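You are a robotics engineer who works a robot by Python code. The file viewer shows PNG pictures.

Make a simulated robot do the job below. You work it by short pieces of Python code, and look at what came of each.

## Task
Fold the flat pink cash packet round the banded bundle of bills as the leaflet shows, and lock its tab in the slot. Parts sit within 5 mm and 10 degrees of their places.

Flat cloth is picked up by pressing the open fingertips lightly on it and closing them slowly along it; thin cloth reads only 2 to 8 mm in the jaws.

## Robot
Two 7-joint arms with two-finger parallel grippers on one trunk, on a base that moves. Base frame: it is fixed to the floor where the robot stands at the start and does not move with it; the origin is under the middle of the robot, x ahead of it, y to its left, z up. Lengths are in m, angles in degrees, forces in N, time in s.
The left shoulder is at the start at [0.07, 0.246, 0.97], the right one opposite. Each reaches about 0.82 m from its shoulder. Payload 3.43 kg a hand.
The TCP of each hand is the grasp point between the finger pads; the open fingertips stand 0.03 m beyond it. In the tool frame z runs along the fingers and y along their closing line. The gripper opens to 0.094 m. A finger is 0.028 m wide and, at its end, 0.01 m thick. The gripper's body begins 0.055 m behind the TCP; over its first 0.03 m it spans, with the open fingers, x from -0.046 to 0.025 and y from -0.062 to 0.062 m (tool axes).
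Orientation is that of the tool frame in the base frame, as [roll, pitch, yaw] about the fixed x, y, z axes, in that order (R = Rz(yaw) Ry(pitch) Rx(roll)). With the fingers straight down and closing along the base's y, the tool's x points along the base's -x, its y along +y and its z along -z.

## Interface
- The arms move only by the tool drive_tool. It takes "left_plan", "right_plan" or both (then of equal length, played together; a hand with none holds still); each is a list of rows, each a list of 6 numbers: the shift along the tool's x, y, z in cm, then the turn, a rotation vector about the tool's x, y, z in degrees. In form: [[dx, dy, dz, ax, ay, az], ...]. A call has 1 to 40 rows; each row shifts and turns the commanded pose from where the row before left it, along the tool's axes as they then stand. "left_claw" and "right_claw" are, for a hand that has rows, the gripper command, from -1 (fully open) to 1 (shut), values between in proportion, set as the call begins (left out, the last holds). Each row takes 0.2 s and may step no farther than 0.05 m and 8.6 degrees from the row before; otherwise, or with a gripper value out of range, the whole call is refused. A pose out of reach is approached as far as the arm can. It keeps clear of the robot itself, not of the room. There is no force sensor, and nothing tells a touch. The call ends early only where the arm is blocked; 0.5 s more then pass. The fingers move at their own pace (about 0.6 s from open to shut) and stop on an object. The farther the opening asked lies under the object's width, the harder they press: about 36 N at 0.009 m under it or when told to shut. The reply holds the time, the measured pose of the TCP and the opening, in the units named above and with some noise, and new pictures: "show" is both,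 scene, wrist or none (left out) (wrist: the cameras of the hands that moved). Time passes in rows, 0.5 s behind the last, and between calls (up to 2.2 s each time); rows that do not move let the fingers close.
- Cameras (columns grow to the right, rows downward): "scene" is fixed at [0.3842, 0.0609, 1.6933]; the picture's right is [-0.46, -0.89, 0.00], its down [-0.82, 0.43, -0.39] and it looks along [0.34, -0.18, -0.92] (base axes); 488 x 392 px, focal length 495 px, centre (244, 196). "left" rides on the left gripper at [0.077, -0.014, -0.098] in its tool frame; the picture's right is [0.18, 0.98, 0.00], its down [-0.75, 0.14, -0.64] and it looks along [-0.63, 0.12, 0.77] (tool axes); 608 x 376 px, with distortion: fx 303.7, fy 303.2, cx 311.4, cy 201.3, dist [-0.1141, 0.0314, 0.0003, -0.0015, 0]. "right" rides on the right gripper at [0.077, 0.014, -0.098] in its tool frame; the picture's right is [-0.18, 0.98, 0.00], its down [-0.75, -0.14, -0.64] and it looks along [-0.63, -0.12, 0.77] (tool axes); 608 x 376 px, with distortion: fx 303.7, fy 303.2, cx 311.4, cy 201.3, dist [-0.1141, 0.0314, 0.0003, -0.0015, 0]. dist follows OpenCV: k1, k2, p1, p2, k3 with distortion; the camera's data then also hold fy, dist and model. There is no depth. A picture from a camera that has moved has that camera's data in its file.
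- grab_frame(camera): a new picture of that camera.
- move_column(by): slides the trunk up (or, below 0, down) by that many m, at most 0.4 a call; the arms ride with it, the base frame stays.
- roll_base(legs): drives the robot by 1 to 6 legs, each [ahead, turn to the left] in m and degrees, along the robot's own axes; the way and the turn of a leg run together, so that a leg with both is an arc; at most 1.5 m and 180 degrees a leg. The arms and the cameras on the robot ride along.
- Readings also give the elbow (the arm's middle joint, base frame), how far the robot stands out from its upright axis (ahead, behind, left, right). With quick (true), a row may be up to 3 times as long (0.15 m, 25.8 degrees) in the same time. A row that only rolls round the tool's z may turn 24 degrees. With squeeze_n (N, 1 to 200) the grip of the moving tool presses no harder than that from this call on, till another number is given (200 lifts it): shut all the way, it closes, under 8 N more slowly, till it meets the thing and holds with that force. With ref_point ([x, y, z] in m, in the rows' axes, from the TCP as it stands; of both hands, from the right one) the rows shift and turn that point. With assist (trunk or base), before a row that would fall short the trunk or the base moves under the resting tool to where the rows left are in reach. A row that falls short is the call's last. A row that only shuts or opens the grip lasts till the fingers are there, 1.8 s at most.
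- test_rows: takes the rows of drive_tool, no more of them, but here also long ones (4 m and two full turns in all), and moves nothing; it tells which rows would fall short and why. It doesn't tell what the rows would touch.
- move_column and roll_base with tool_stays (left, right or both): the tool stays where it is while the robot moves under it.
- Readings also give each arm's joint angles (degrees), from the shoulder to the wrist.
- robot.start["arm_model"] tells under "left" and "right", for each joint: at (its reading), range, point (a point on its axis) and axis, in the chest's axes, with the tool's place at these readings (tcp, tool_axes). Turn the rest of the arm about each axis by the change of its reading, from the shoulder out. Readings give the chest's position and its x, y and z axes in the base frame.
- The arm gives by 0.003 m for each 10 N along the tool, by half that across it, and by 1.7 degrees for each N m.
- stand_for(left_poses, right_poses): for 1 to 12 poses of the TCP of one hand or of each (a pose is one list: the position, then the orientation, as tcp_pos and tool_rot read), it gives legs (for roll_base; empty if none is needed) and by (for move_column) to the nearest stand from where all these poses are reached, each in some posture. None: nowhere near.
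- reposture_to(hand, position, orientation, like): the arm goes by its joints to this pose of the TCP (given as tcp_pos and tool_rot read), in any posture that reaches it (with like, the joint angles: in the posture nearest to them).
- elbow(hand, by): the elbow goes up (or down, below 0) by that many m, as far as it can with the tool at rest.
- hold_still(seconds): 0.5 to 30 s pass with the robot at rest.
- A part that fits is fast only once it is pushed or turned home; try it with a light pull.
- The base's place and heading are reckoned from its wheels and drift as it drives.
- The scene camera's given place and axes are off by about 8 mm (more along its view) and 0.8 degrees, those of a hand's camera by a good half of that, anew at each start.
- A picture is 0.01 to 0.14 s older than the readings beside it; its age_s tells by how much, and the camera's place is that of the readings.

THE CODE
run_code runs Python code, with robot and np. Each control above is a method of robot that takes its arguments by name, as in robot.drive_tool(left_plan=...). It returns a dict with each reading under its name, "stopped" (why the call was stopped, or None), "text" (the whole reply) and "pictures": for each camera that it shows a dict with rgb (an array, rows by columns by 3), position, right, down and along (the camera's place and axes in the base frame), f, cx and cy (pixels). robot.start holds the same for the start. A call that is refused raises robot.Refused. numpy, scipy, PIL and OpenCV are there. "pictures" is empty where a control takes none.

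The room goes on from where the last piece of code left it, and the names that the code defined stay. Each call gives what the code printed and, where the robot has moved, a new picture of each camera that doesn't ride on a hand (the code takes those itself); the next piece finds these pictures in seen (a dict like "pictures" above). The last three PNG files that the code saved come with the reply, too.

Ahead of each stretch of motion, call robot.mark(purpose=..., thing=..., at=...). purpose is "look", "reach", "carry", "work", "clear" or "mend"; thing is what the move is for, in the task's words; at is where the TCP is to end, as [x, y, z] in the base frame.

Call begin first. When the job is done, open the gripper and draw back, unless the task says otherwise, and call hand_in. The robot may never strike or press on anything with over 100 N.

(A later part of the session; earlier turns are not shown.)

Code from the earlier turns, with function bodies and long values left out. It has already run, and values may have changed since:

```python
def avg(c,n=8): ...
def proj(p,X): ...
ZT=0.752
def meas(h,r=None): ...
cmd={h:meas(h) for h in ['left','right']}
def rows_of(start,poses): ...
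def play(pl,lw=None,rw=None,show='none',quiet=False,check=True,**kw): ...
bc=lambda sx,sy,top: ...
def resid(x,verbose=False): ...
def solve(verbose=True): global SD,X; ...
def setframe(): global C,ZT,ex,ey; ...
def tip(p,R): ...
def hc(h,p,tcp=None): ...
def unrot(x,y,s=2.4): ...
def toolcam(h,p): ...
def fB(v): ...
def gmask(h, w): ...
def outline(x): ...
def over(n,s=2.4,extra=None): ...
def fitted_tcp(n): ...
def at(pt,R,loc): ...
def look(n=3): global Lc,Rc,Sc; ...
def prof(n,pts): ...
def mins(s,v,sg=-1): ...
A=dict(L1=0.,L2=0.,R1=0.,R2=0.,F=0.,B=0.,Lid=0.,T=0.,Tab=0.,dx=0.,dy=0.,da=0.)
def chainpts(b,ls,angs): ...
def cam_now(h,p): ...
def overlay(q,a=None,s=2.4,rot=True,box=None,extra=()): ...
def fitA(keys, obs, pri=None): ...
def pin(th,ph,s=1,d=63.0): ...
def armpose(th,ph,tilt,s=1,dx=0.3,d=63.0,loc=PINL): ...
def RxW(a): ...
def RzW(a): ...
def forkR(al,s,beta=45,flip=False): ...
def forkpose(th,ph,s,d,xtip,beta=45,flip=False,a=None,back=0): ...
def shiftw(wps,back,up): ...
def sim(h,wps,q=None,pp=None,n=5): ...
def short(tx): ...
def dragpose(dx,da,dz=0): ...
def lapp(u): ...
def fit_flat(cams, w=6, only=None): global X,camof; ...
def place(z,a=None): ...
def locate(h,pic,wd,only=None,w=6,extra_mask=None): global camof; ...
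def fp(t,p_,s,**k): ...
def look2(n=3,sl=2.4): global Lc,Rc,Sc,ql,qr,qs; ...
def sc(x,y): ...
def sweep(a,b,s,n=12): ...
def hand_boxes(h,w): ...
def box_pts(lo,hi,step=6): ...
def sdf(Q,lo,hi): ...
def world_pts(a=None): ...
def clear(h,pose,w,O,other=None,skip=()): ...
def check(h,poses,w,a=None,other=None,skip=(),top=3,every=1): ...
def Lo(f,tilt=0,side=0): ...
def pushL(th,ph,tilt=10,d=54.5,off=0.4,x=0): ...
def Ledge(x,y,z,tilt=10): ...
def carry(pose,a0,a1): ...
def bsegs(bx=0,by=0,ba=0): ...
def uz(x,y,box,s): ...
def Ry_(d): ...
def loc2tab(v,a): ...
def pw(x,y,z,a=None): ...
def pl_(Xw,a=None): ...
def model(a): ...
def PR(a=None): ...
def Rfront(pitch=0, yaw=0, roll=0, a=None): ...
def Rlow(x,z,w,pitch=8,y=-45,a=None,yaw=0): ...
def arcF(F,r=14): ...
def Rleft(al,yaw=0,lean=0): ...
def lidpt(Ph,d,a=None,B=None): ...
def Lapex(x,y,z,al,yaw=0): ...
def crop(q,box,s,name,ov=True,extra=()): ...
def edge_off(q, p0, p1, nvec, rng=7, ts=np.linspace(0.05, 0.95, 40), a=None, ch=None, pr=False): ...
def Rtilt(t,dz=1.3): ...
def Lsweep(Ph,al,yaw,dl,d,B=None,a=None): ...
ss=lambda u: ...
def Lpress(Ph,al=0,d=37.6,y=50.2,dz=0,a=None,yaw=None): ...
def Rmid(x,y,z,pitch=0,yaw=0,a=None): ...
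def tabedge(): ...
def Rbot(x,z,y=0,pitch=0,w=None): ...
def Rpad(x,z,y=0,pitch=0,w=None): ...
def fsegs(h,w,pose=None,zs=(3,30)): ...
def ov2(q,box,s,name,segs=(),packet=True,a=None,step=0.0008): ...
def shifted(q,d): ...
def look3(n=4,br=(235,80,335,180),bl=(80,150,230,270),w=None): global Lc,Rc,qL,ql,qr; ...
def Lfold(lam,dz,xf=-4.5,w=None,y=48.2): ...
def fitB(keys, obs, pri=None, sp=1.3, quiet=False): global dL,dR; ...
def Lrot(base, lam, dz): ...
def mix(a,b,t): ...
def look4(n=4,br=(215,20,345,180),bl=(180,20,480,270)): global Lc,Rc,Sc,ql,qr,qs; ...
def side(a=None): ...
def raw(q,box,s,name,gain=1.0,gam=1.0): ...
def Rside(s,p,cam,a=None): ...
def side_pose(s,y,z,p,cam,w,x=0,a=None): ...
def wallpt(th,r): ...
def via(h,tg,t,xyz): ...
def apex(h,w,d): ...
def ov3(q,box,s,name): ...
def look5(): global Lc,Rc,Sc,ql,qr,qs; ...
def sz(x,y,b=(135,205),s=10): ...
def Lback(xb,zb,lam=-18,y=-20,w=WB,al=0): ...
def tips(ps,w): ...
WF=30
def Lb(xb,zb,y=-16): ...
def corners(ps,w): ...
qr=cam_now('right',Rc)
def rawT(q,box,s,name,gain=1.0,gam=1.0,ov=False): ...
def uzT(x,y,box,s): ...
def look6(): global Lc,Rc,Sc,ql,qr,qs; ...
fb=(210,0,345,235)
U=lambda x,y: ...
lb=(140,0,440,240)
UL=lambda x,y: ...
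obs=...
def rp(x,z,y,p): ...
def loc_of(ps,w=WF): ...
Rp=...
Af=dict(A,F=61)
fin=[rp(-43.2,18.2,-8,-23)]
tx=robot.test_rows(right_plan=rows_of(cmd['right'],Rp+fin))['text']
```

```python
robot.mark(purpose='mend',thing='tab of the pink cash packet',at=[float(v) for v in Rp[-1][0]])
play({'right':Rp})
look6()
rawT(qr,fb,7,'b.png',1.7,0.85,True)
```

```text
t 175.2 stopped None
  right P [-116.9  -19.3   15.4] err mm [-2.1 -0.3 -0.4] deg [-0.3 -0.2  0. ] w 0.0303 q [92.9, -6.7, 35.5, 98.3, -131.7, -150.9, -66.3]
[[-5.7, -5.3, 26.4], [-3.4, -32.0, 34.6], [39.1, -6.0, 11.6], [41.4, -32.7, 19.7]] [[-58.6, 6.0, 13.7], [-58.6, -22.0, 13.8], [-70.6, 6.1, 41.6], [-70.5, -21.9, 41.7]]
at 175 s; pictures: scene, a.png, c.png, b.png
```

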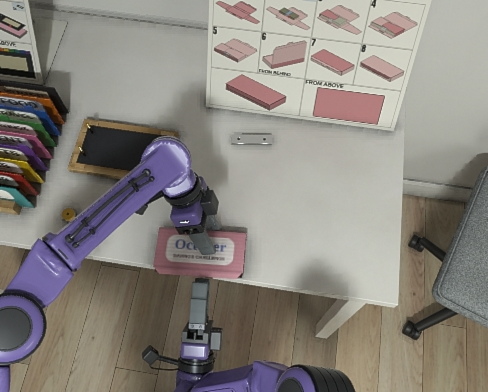

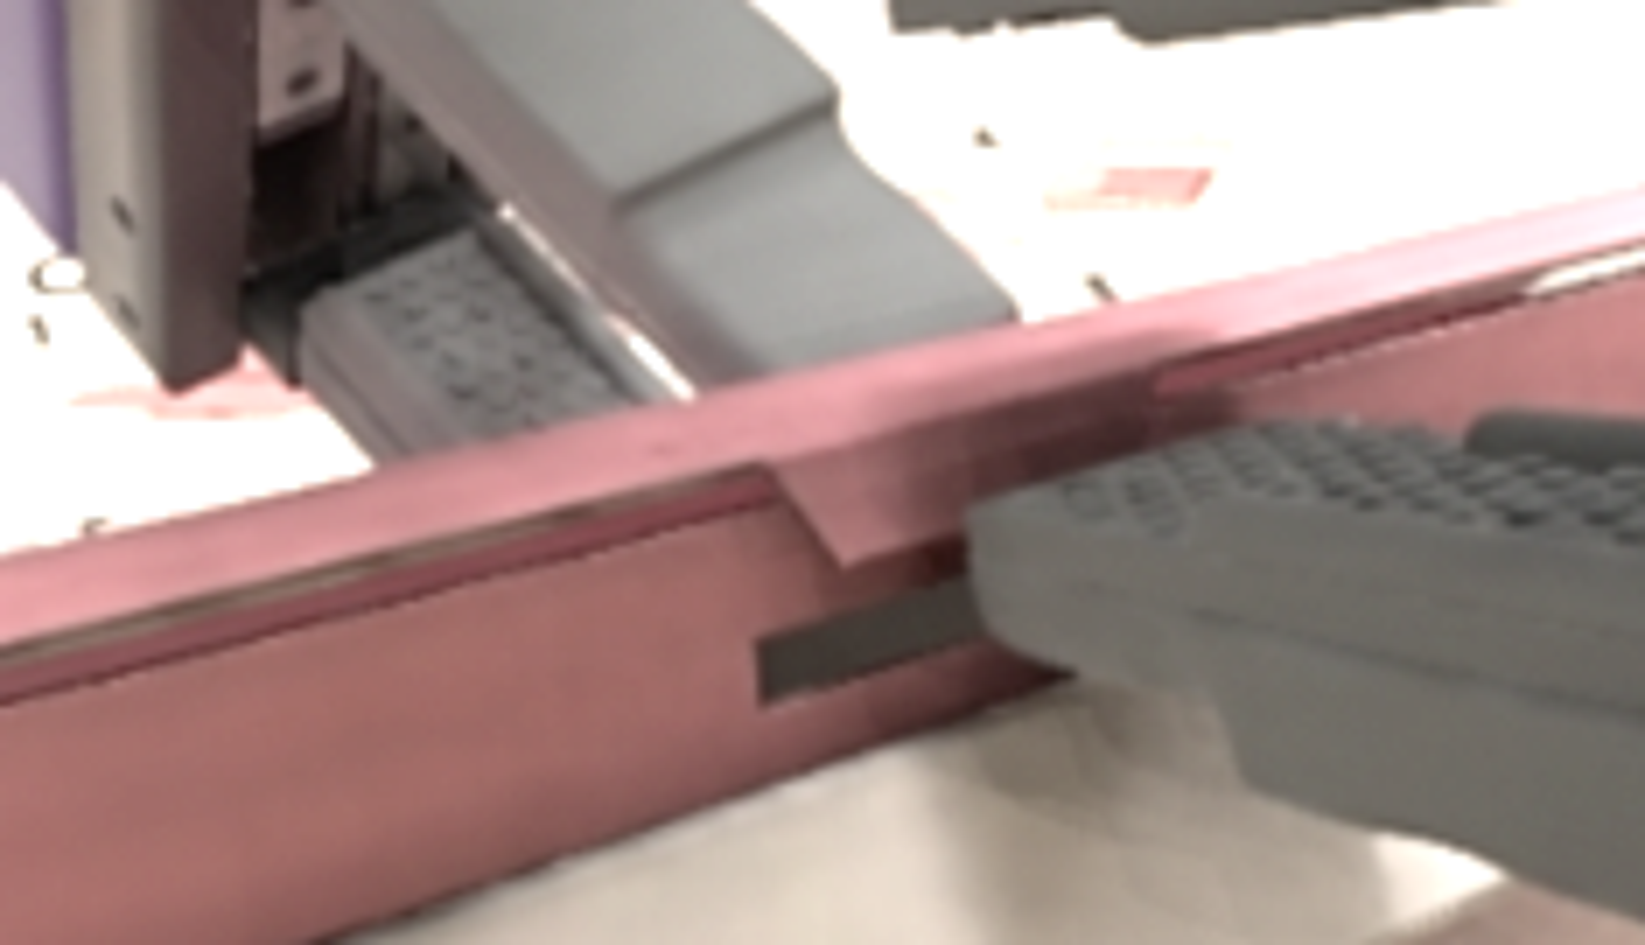

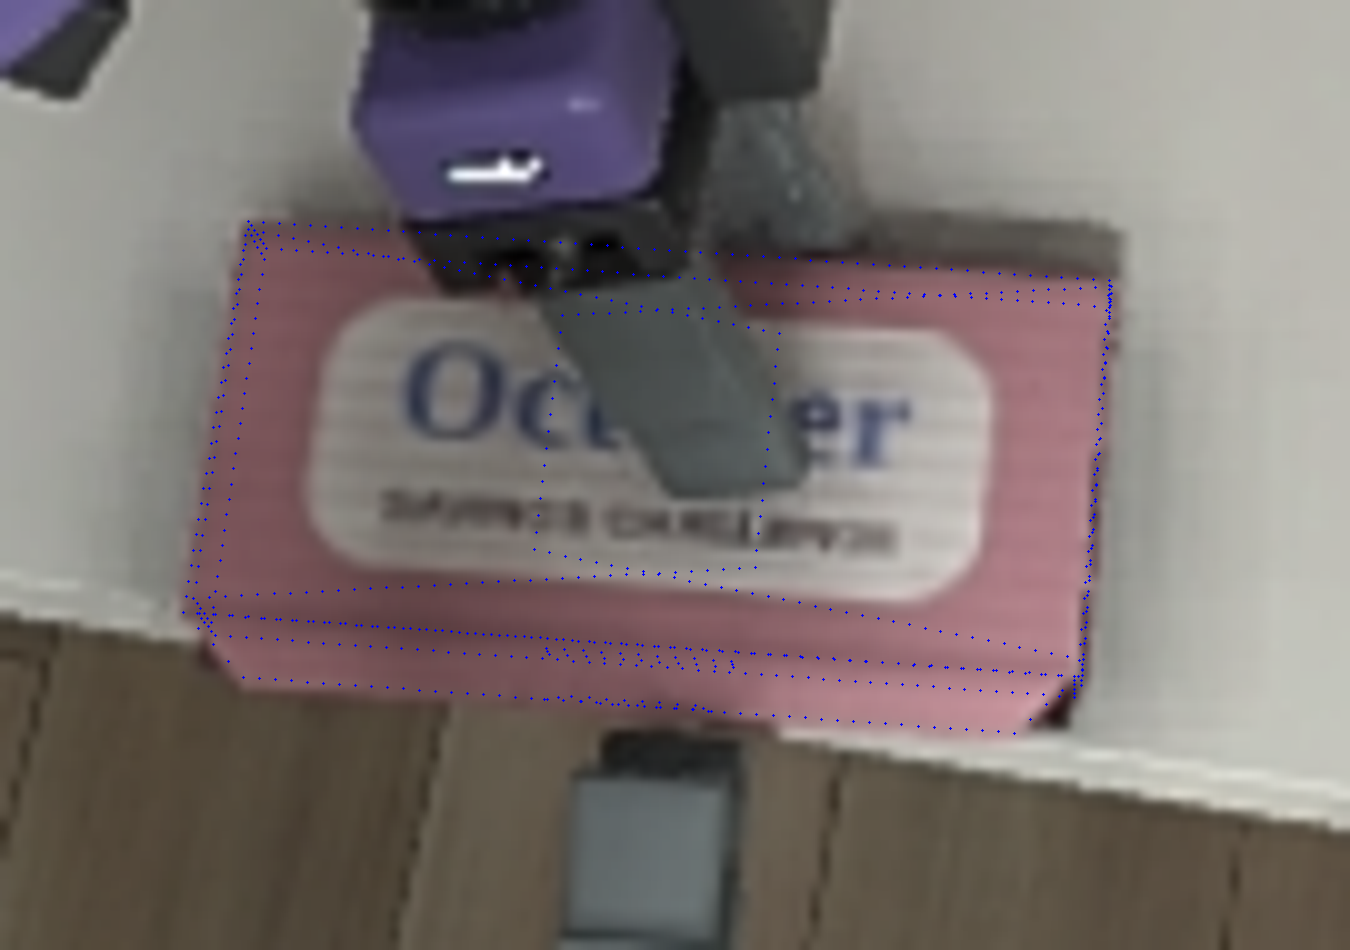

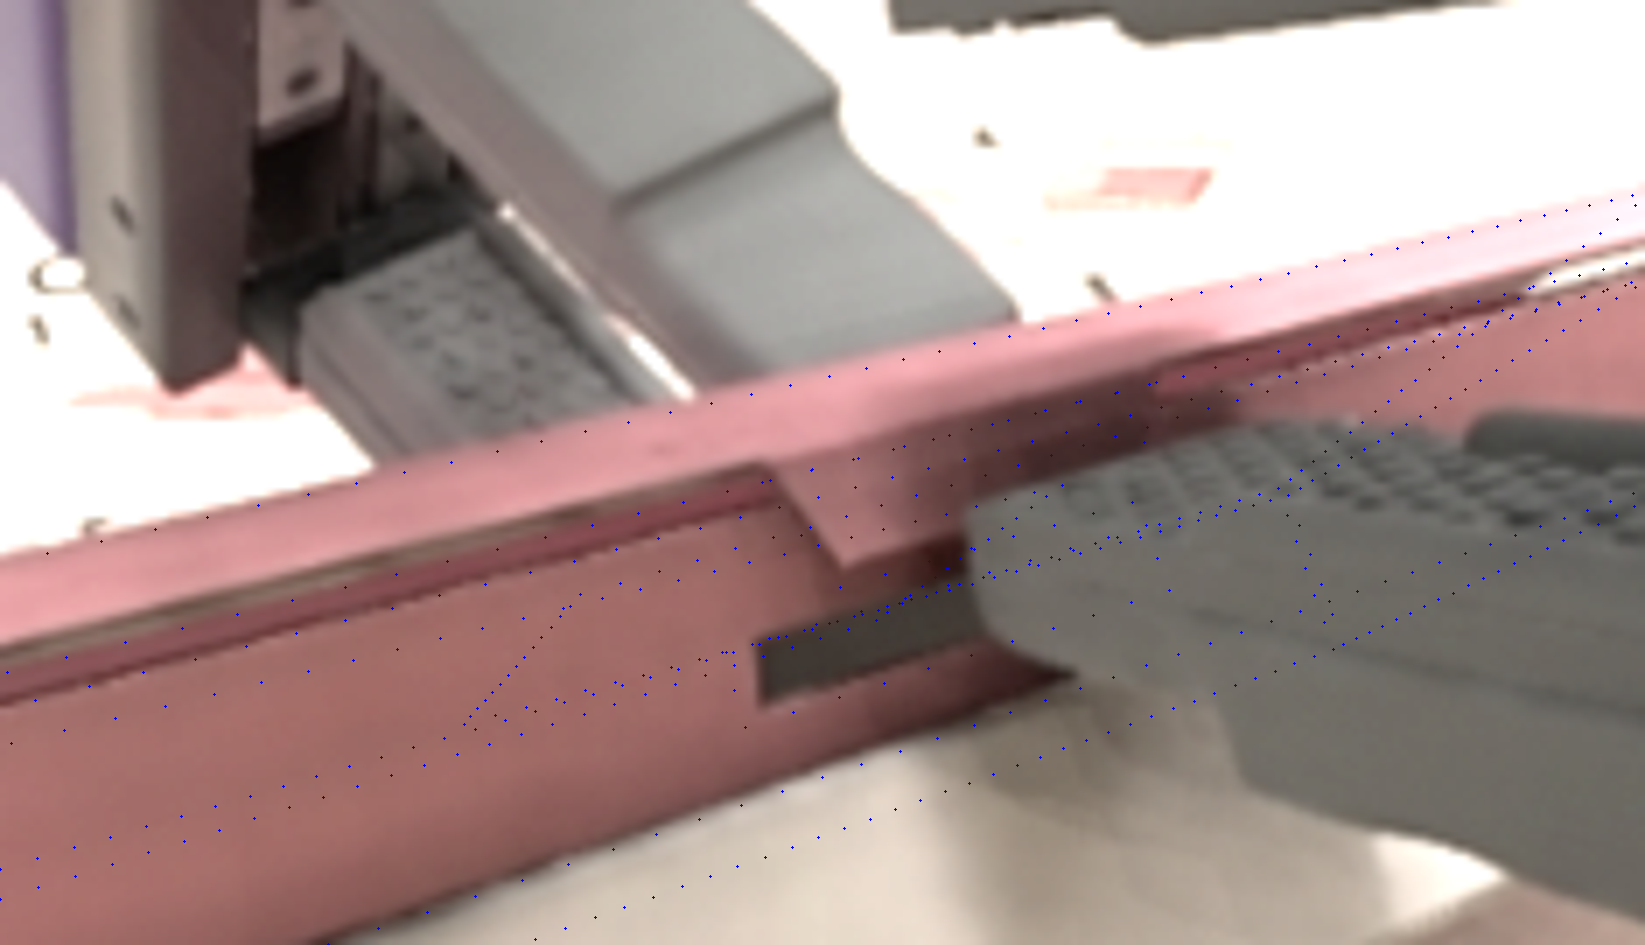

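```python
obs=[('r','T0l',U(765,462)),('r','T0r',U(1163,362)),('r','T1l',U(842,568)),('r','F1l',U(762,708)),('r','F2l',U(754,640)),
('r',('B2l','B2r'),U(10,558)),('r',('B2l','B2r'),U(850,358)),('r',('B2l','B2r'),U(1600,190)),('r',('F0l','F0r'),U(350,935)),('r',('F0l','F0r'),U(1000,703)),('r',('B3l','B3r'),U(10,643)),('r',('B3l','B3r'),U(1600,250)),('r',('F3l','F3r'),U(10,706)),('r',('F3l','F3r'),U(700,521)),('r',('F3l','F3r'),U(1600,275))]
A['F']=62
fitB(['dx','dy','da','Lid','F','T','Tab'],obs,pri=dict(dx=0.7,dy=0.7,da=0.3,Lid=1,F=3,T=3,Tab=4))
print(side());print(loc_of(cmd['right']),loc_of(meas('right'),30.3)+dR)
p,R=meas('right');ex_=[(p+R@np.array(a_)/1000,p+R@np.array(b_)/1000) for a_,b_ in (((14,-15.15,30),(-14,-15.15,30)),((14,-15.15,30),(14,-15.15,5)),((14,-15.15,30),(14,-24.85,30)))]
print([np.round(proj(qr,e[0])[0],1) for e in ex_[:1]],U(967,508),np.round(proj(qr,ex_[0][1])[0],1),U(1265,422))
rawT(shifted(qr,dR),fb,7,'b.png',1.7,0.85,True)
```

```text
{'dx': (-26.4, 0.7), 'dy': (-1.0, 0.6), 'da': (6.1, 0.2), 'Lid': (81.3, 0.2), 'F': (63.3, 2.2), 'T': (43.9, 1.1), 'Tab': (69.4, 3.2)} dL [-0.  0.  0.] dR [ 0.7  0.6 -0.8] [ 0.2  0.2  0.  -0.1  0.3  0.4 -0.8 -0.   0.3 -0.6 -1.   0.2  0.2 -1.2  0.1  0.5  0.5 -0.7 -0.1  1.6]
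left tip true [ 18.2 -18.6  23.1] cmd [ 16.6 -17.9  21.9]
right tip true [-63.6  -7.7  26.9] cmd [-62.1  -8.4  28. ]
(array([[-42.8,  28.1],
       [-52.8,  19.8],
       [-50.1,  12. ]]), array([[-42.2,   5. ],
       [-44.7,   9.9],
       [-48.7,  17.9]]))
[-56.2  -8.3  14.2] [-57.6072  -7.7155  12.9999]
[array([273.1, 136.1])] (271.92857142857144, 137.64285714285714) [286.3 183.1] (284.2142857142857, 180.21428571428572)
at 175 s; pictures: b.png
```

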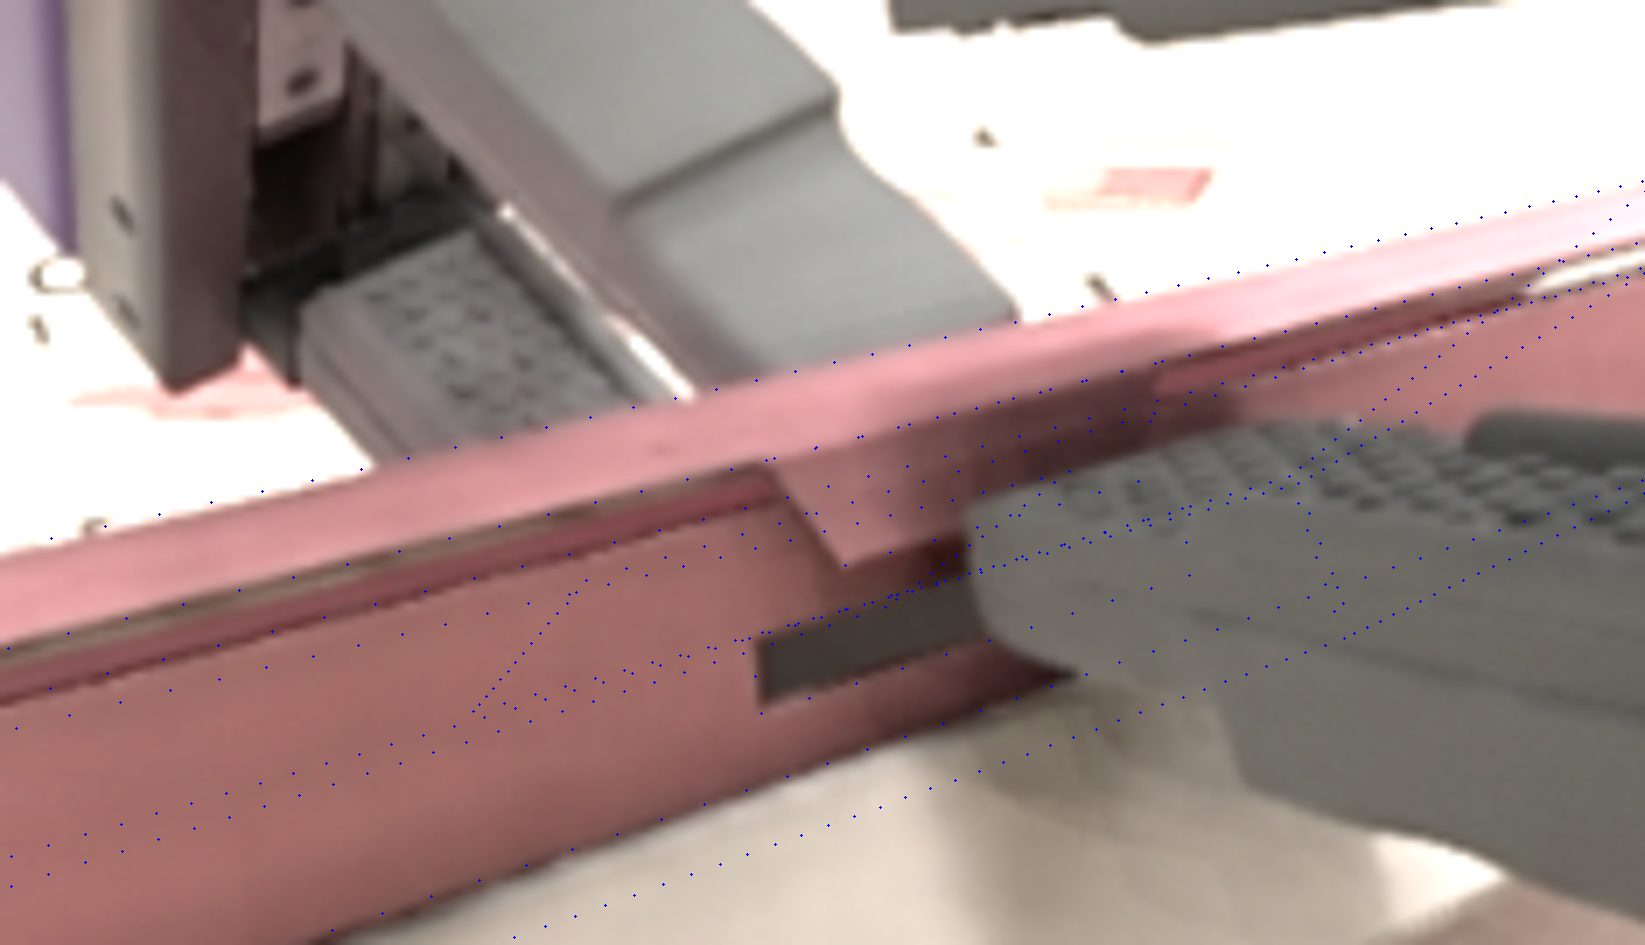

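```python
A['dx']=-26.2;A['dy']=-0.8;A['da']=6.35
Rp=[rp(x,z,-8,-23) for x,z in [(-53,15.6),(-49.6,15.9),(-46.7,16.5),(-44.3,17.8),(-42.8,19.3),(-42.3,20.1)]]
robot.mark(purpose='mend',thing='tab of the pink cash packet: crease it again',at=[float(v) for v in Rp[-1][0]])
play({'right':Rp})
fb=(210,0,345,235)
look6()
```

```text
t 176.5 stopped None
  right P [-103.9  -18.3   19.4] err mm [-3.2 -1.1 -2.4] deg [-0.3 -0.1 -0.2] w 0.0303 q [94.8, -8.5, 34.5, 96.7, -131.1, -147.1, -67.4]
[[-4.9, -4.6, 26.2], [-2.5, -31.3, 34.3], [39.9, -5.1, 11.4], [42.3, -31.8, 19.6]] [[-45.4, 5.1, 17.5], [-45.6, -22.9, 17.7], [-57.4, 5.3, 45.5], [-57.5, -22.7, 45.6]]
at 176 s; pictures: scene, a.png, b.png, c.png
```

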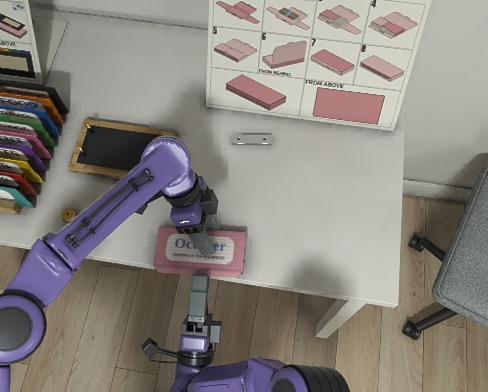

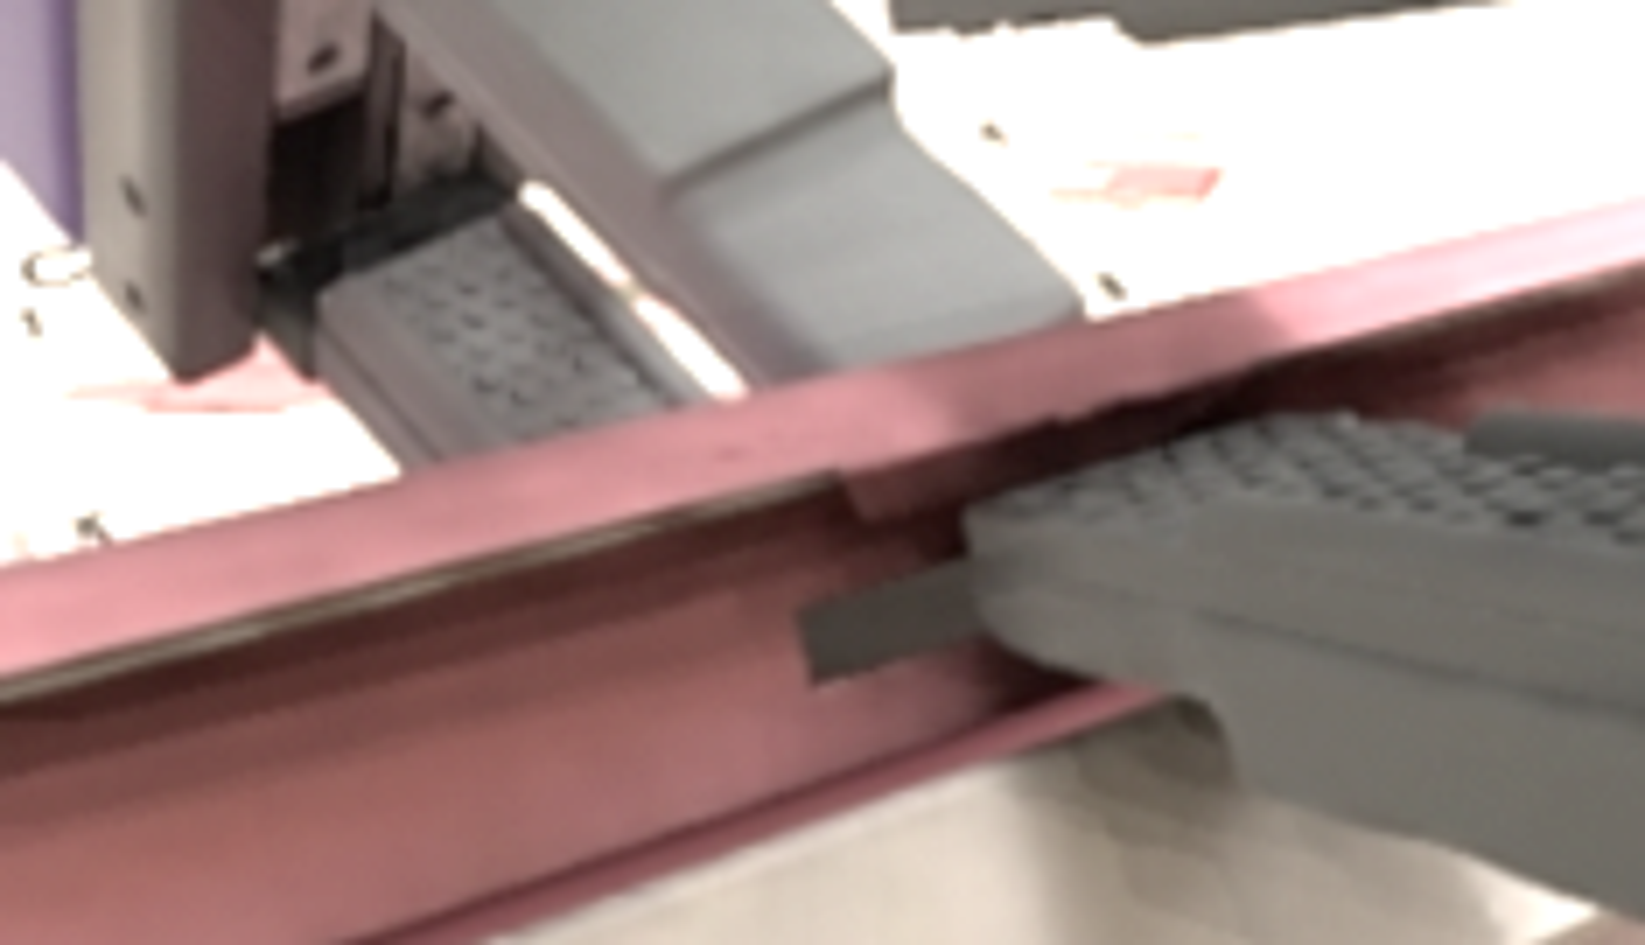

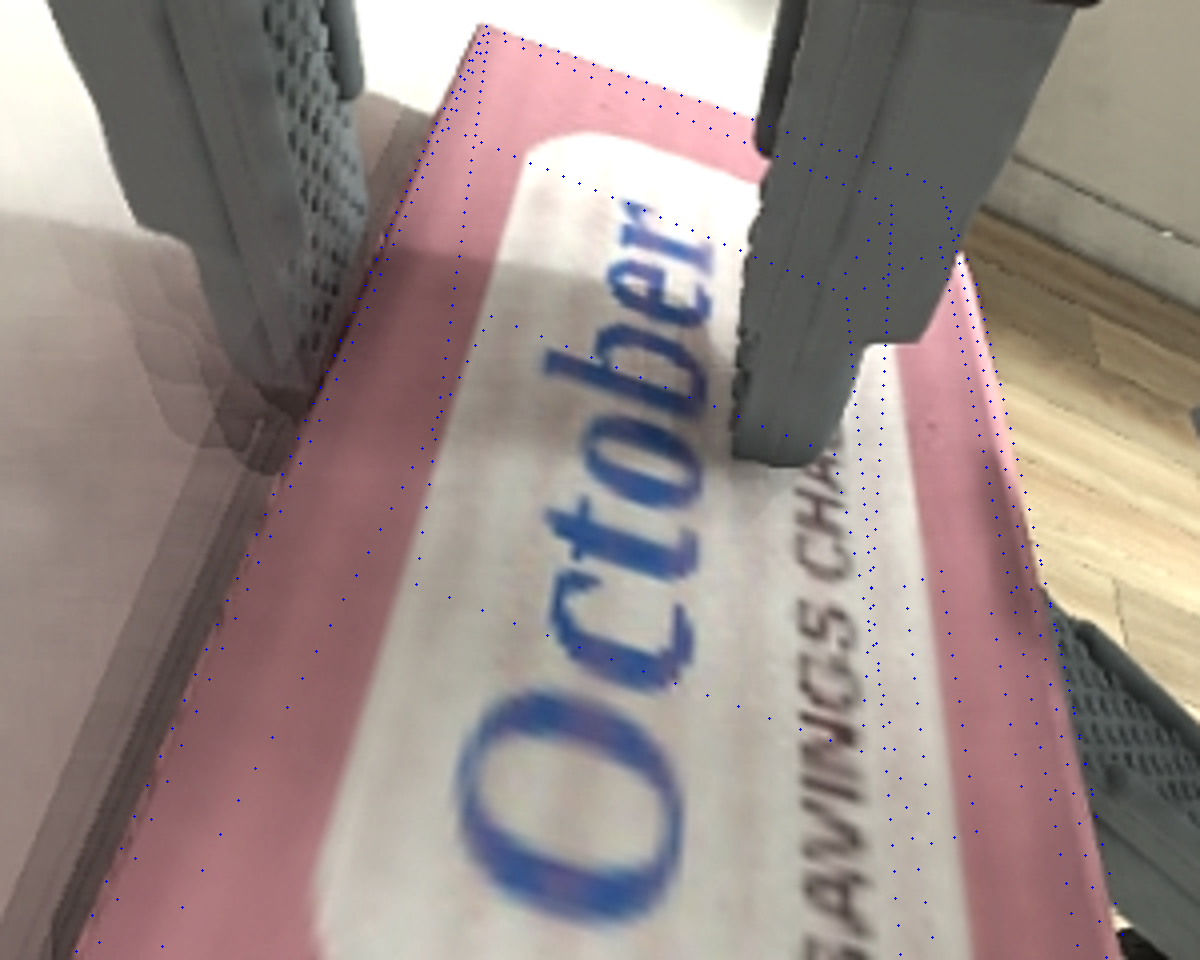

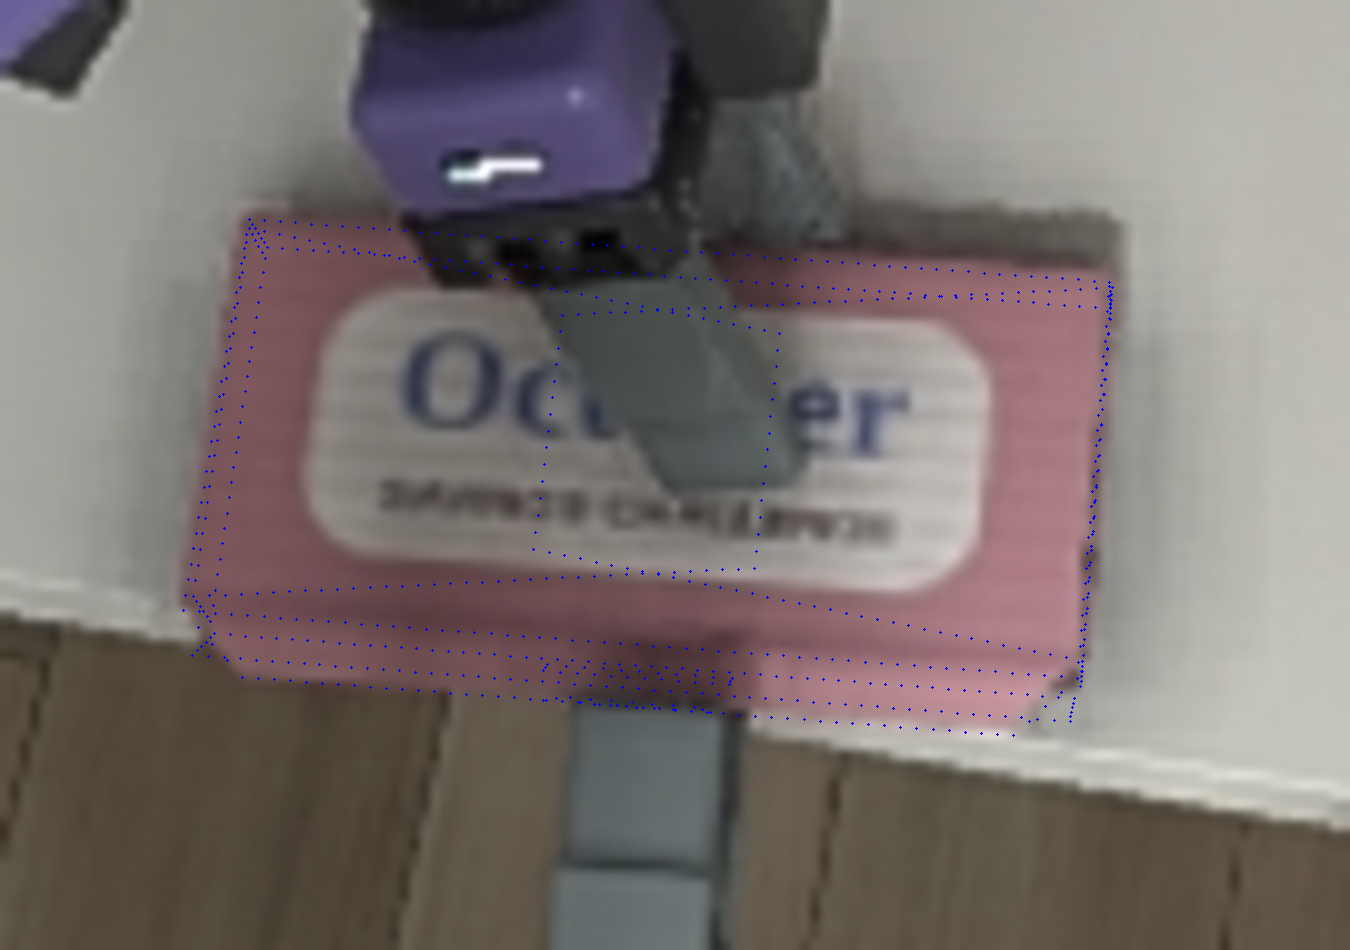

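```python
l0=cmd['left']
def Lsh(ps,dx=0,dy=0,dz=0): return (ps[0]+PR()@np.array([dx,dy,dz])/1000,ps[1])
Lp=[Lsh(l0,dz=-d) for d in (1.8,3.8,5.6,7.0,7.4)]
Rp=[rp(x,z,-8,-23) for x,z in [(-42.4,20.1),(-42.6,20.1),(-42.7,20.4),(-42.7,20.9),(-42.7,21.3)]]
robot.mark(purpose='work',thing='lid of the pink cash packet',at=[float(v) for v in Lp[-1][0]])
play({'left':Lp,'right':Rp})
look6()
```

```text
t 177.8 stopped None
  left P [ 1.3 -7.4 47.1] err mm [ 1.5 -0.5  5.4] deg [-0.1 -0.1  0. ] w 0.048 q [98.0, 3.2, 63.6, 34.8, -6.0, -104.5, -21.3]
  right P [-104.9  -18.3   20. ] err mm [-3.8 -1.1 -3. ] deg [-0.1  0.1 -0.1] w 0.0308 q [95.1, -8.5, 34.4, 97.0, -131.1, -146.7, -67.3]
[[-5.8, -5.3, 23.1], [-3.4, -31.9, 31.4], [39.0, -5.7, 8.4], [41.5, -32.4, 16.7]] [[-46.5, 5.2, 18.1], [-46.5, -22.8, 18.1], [-58.3, 5.3, 46.1], [-58.4, -22.7, 46.1]]
at 178 s; pictures: scene, a.png, b.png, c.png
```

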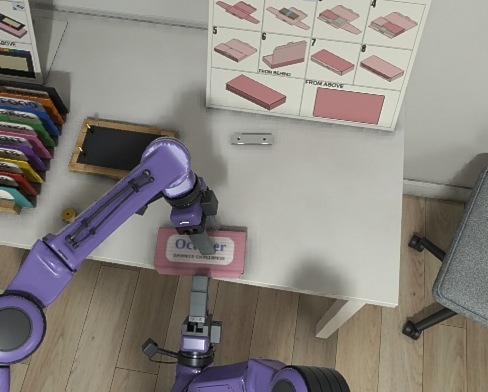

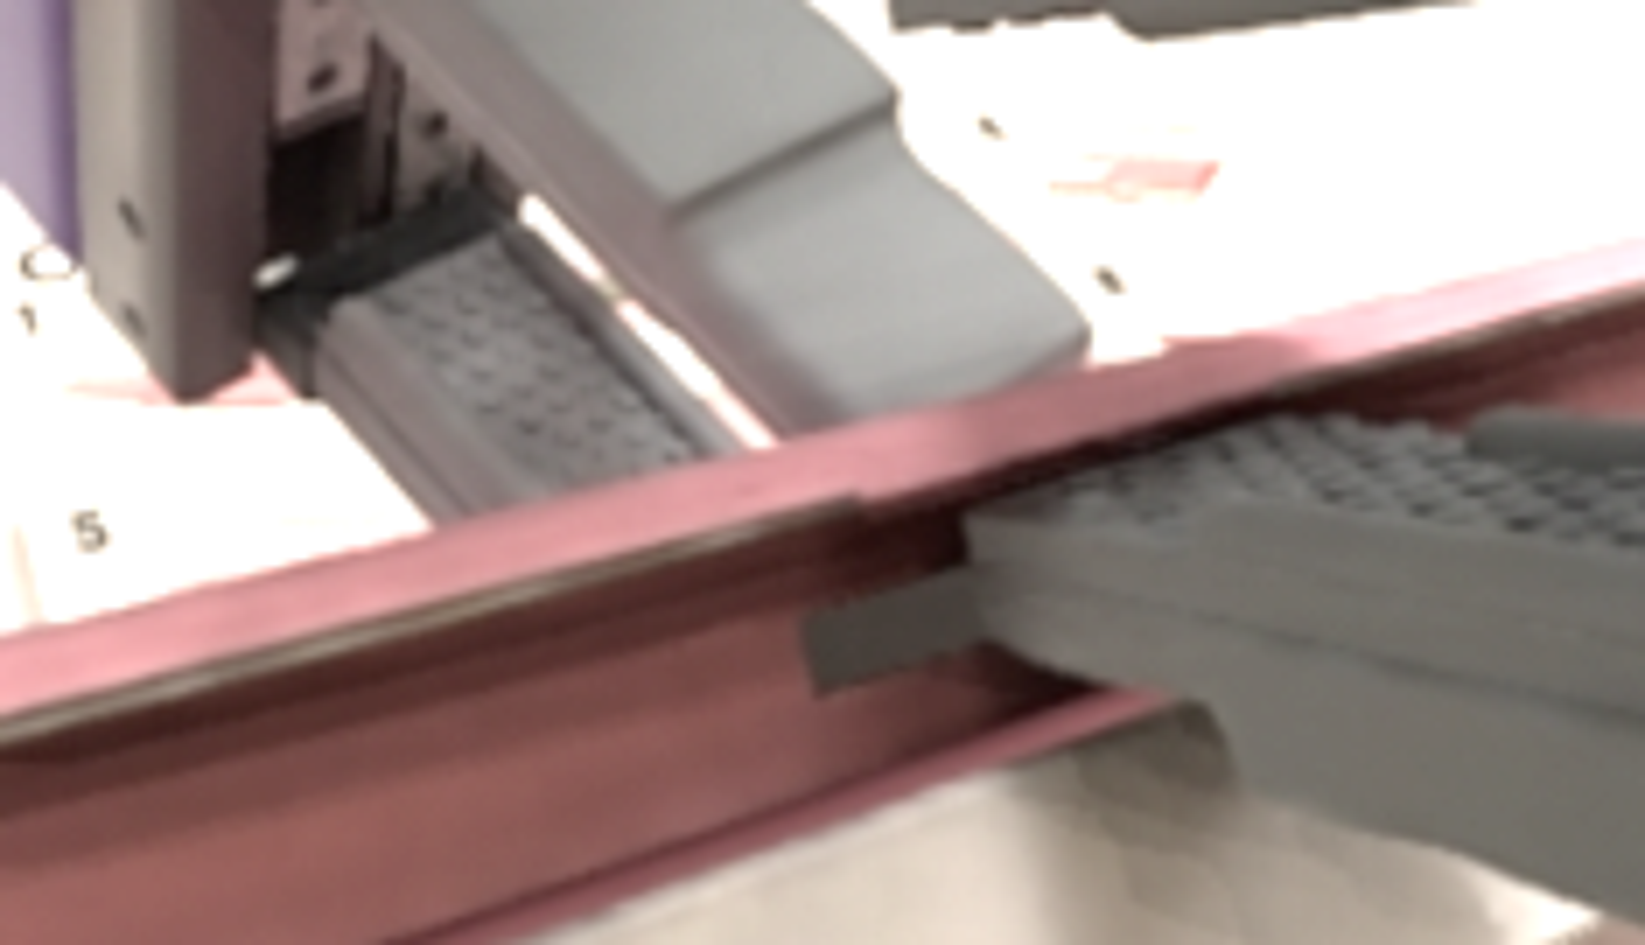

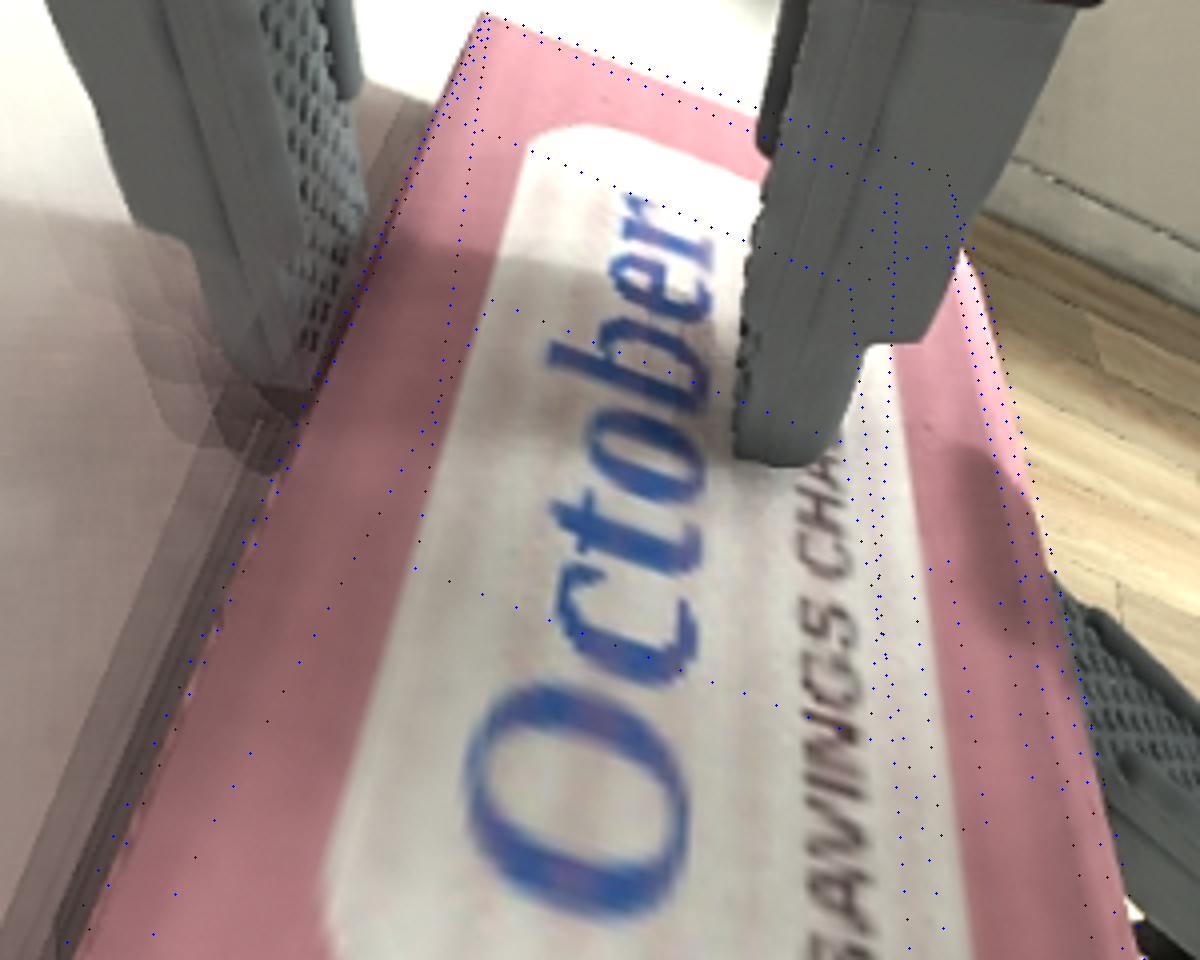

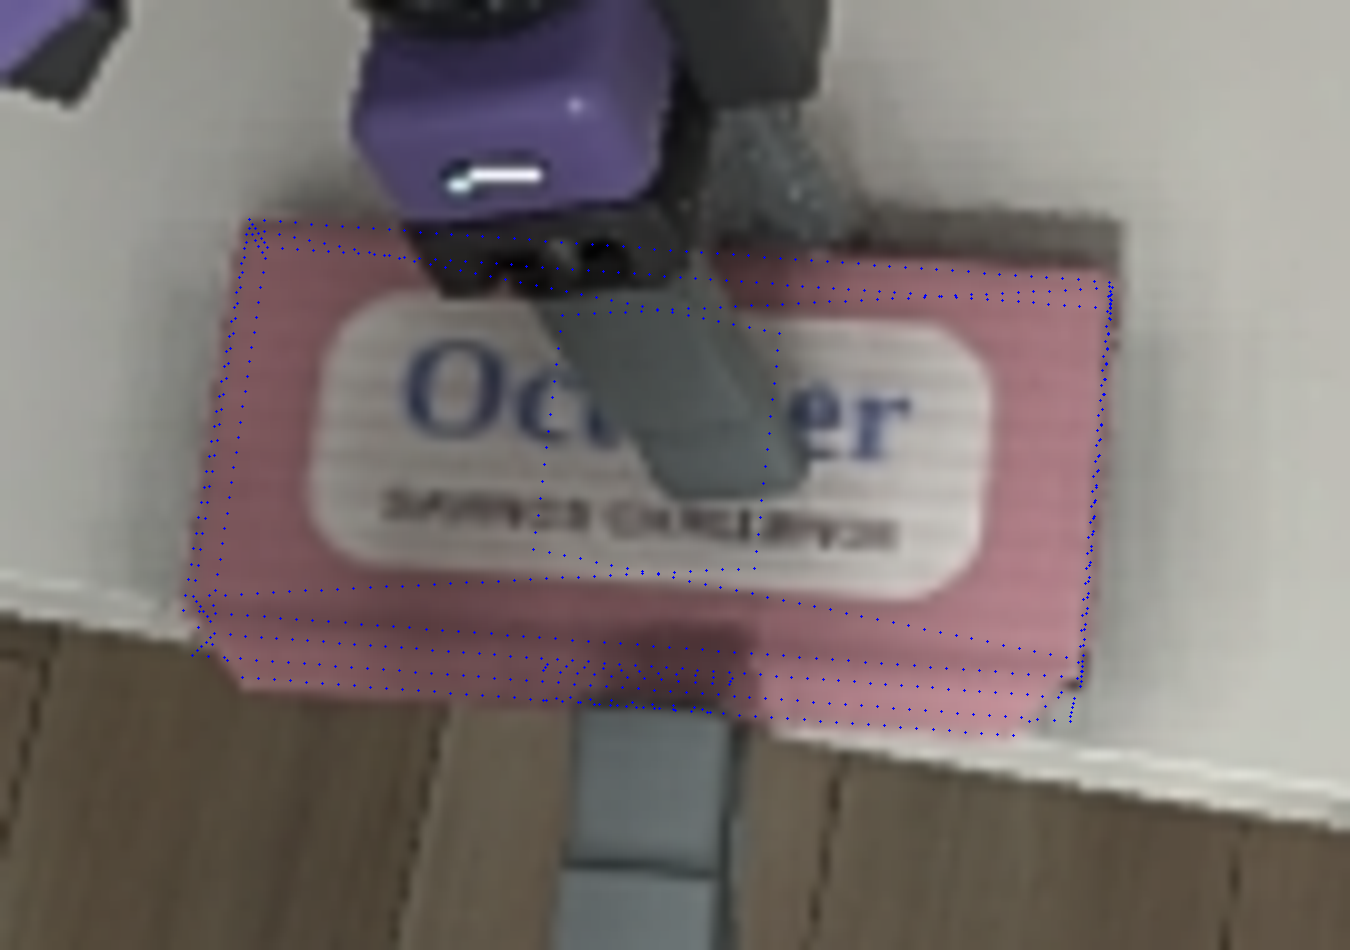

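```python
Rc=avg('right',16);qr=cam_now('right',Rc)
zb_=(240,100,300,190)
rawT(qr,zb_,16,'a.png',3.0,0.7)
```

```text
at 178 s; pictures: a.png
```

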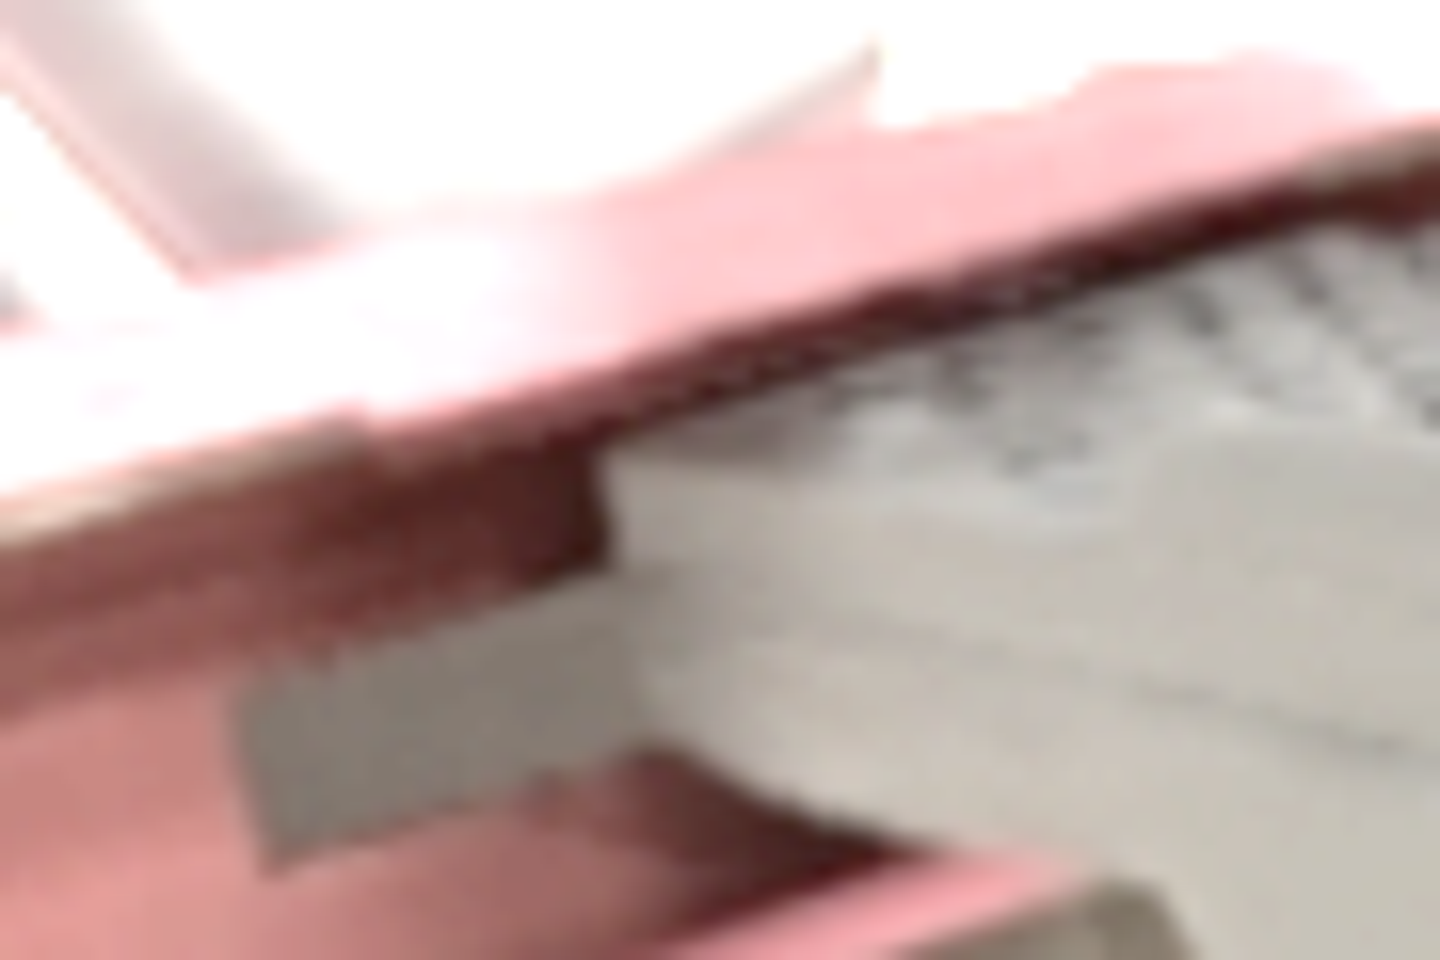

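```python
UZ=lambda x,y:uzT(x,y,zb_,16)
obs=[('r','T0l',UZ(362,408)),('r','T1l',UZ(390,468)),('r','F1l',UZ(268,872)),('r','F2l',UZ(226,690)),('r',('B3l','B3r'),UZ(1300,160)),
('r',('B2l','B2r'),U(10,638)),('r',('B2l','B2r'),U(850,430)),('r',('B2l','B2r'),U(1600,248)),('r',('F0l','F0r'),U(420,938)),('r',('F0l','F0r'),U(1050,708)),('r',('B3l','B3r'),U(10,718)),('r',('B3l','B3r'),U(1600,294))]
Ak=dict(A);A.update(tx=40,ta=-1.5,dz=0.0,F=86,T=35,Tab=145,Lid=84)
fitB(['dx','dy','da','ta','Lid','F','T','Tab'],obs,pri=dict(dx=1,dy=0.7,da=0.3,ta=2,Lid=3,F=5,T=30,Tab=40))
print(side());print(loc_of(cmd['right']),loc_of(meas('right'),30.8)+dR, 'front lift',(pw(-40,0,0)[2]-ZT)*1000)
Ah=dict(A)
rawT(shifted(qr,dR),fb,7,'b.png',2.0,0.8,True)
```

```text
{'dx': (-26.5, 1.0), 'dy': (-1.0, 0.6), 'da': (6.4, 0.3), 'ta': (-2.3, 0.8), 'Lid': (85.5, 0.2), 'F': (78.7, 3.6), 'T': (32.9, 1.4), 'Tab': (148.1, 2.2)} dL [-0.  0. -0.] dR [0.6 0.8 0.4] [ 0.1  0.4  0.2  0.4 -1.1  0.1 -0.7 -0.5 -0.1 -0.   0.1 -0.4 -1.5 -0.4  0.   0.2]
left tip true [ 17.3 -18.6  19.1] cmd [ 16.  -17.9  13.6]
right tip true [-52.9  -7.7  28.5] cmd [-49.8  -7.8  31.3]
(array([[-43. ,  22.1],
       [-53.9,  15.1],
       [-45.6,  15.2]]), array([[-41. ,   5.4],
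       [-42.1,  10.8],
       [-43.8,  19.6]]))
[-43.3  -7.8  17.7] [-46.2176  -7.7019  14.6101] front lift 3.238735049889696
at 178 s; pictures: b.png
```

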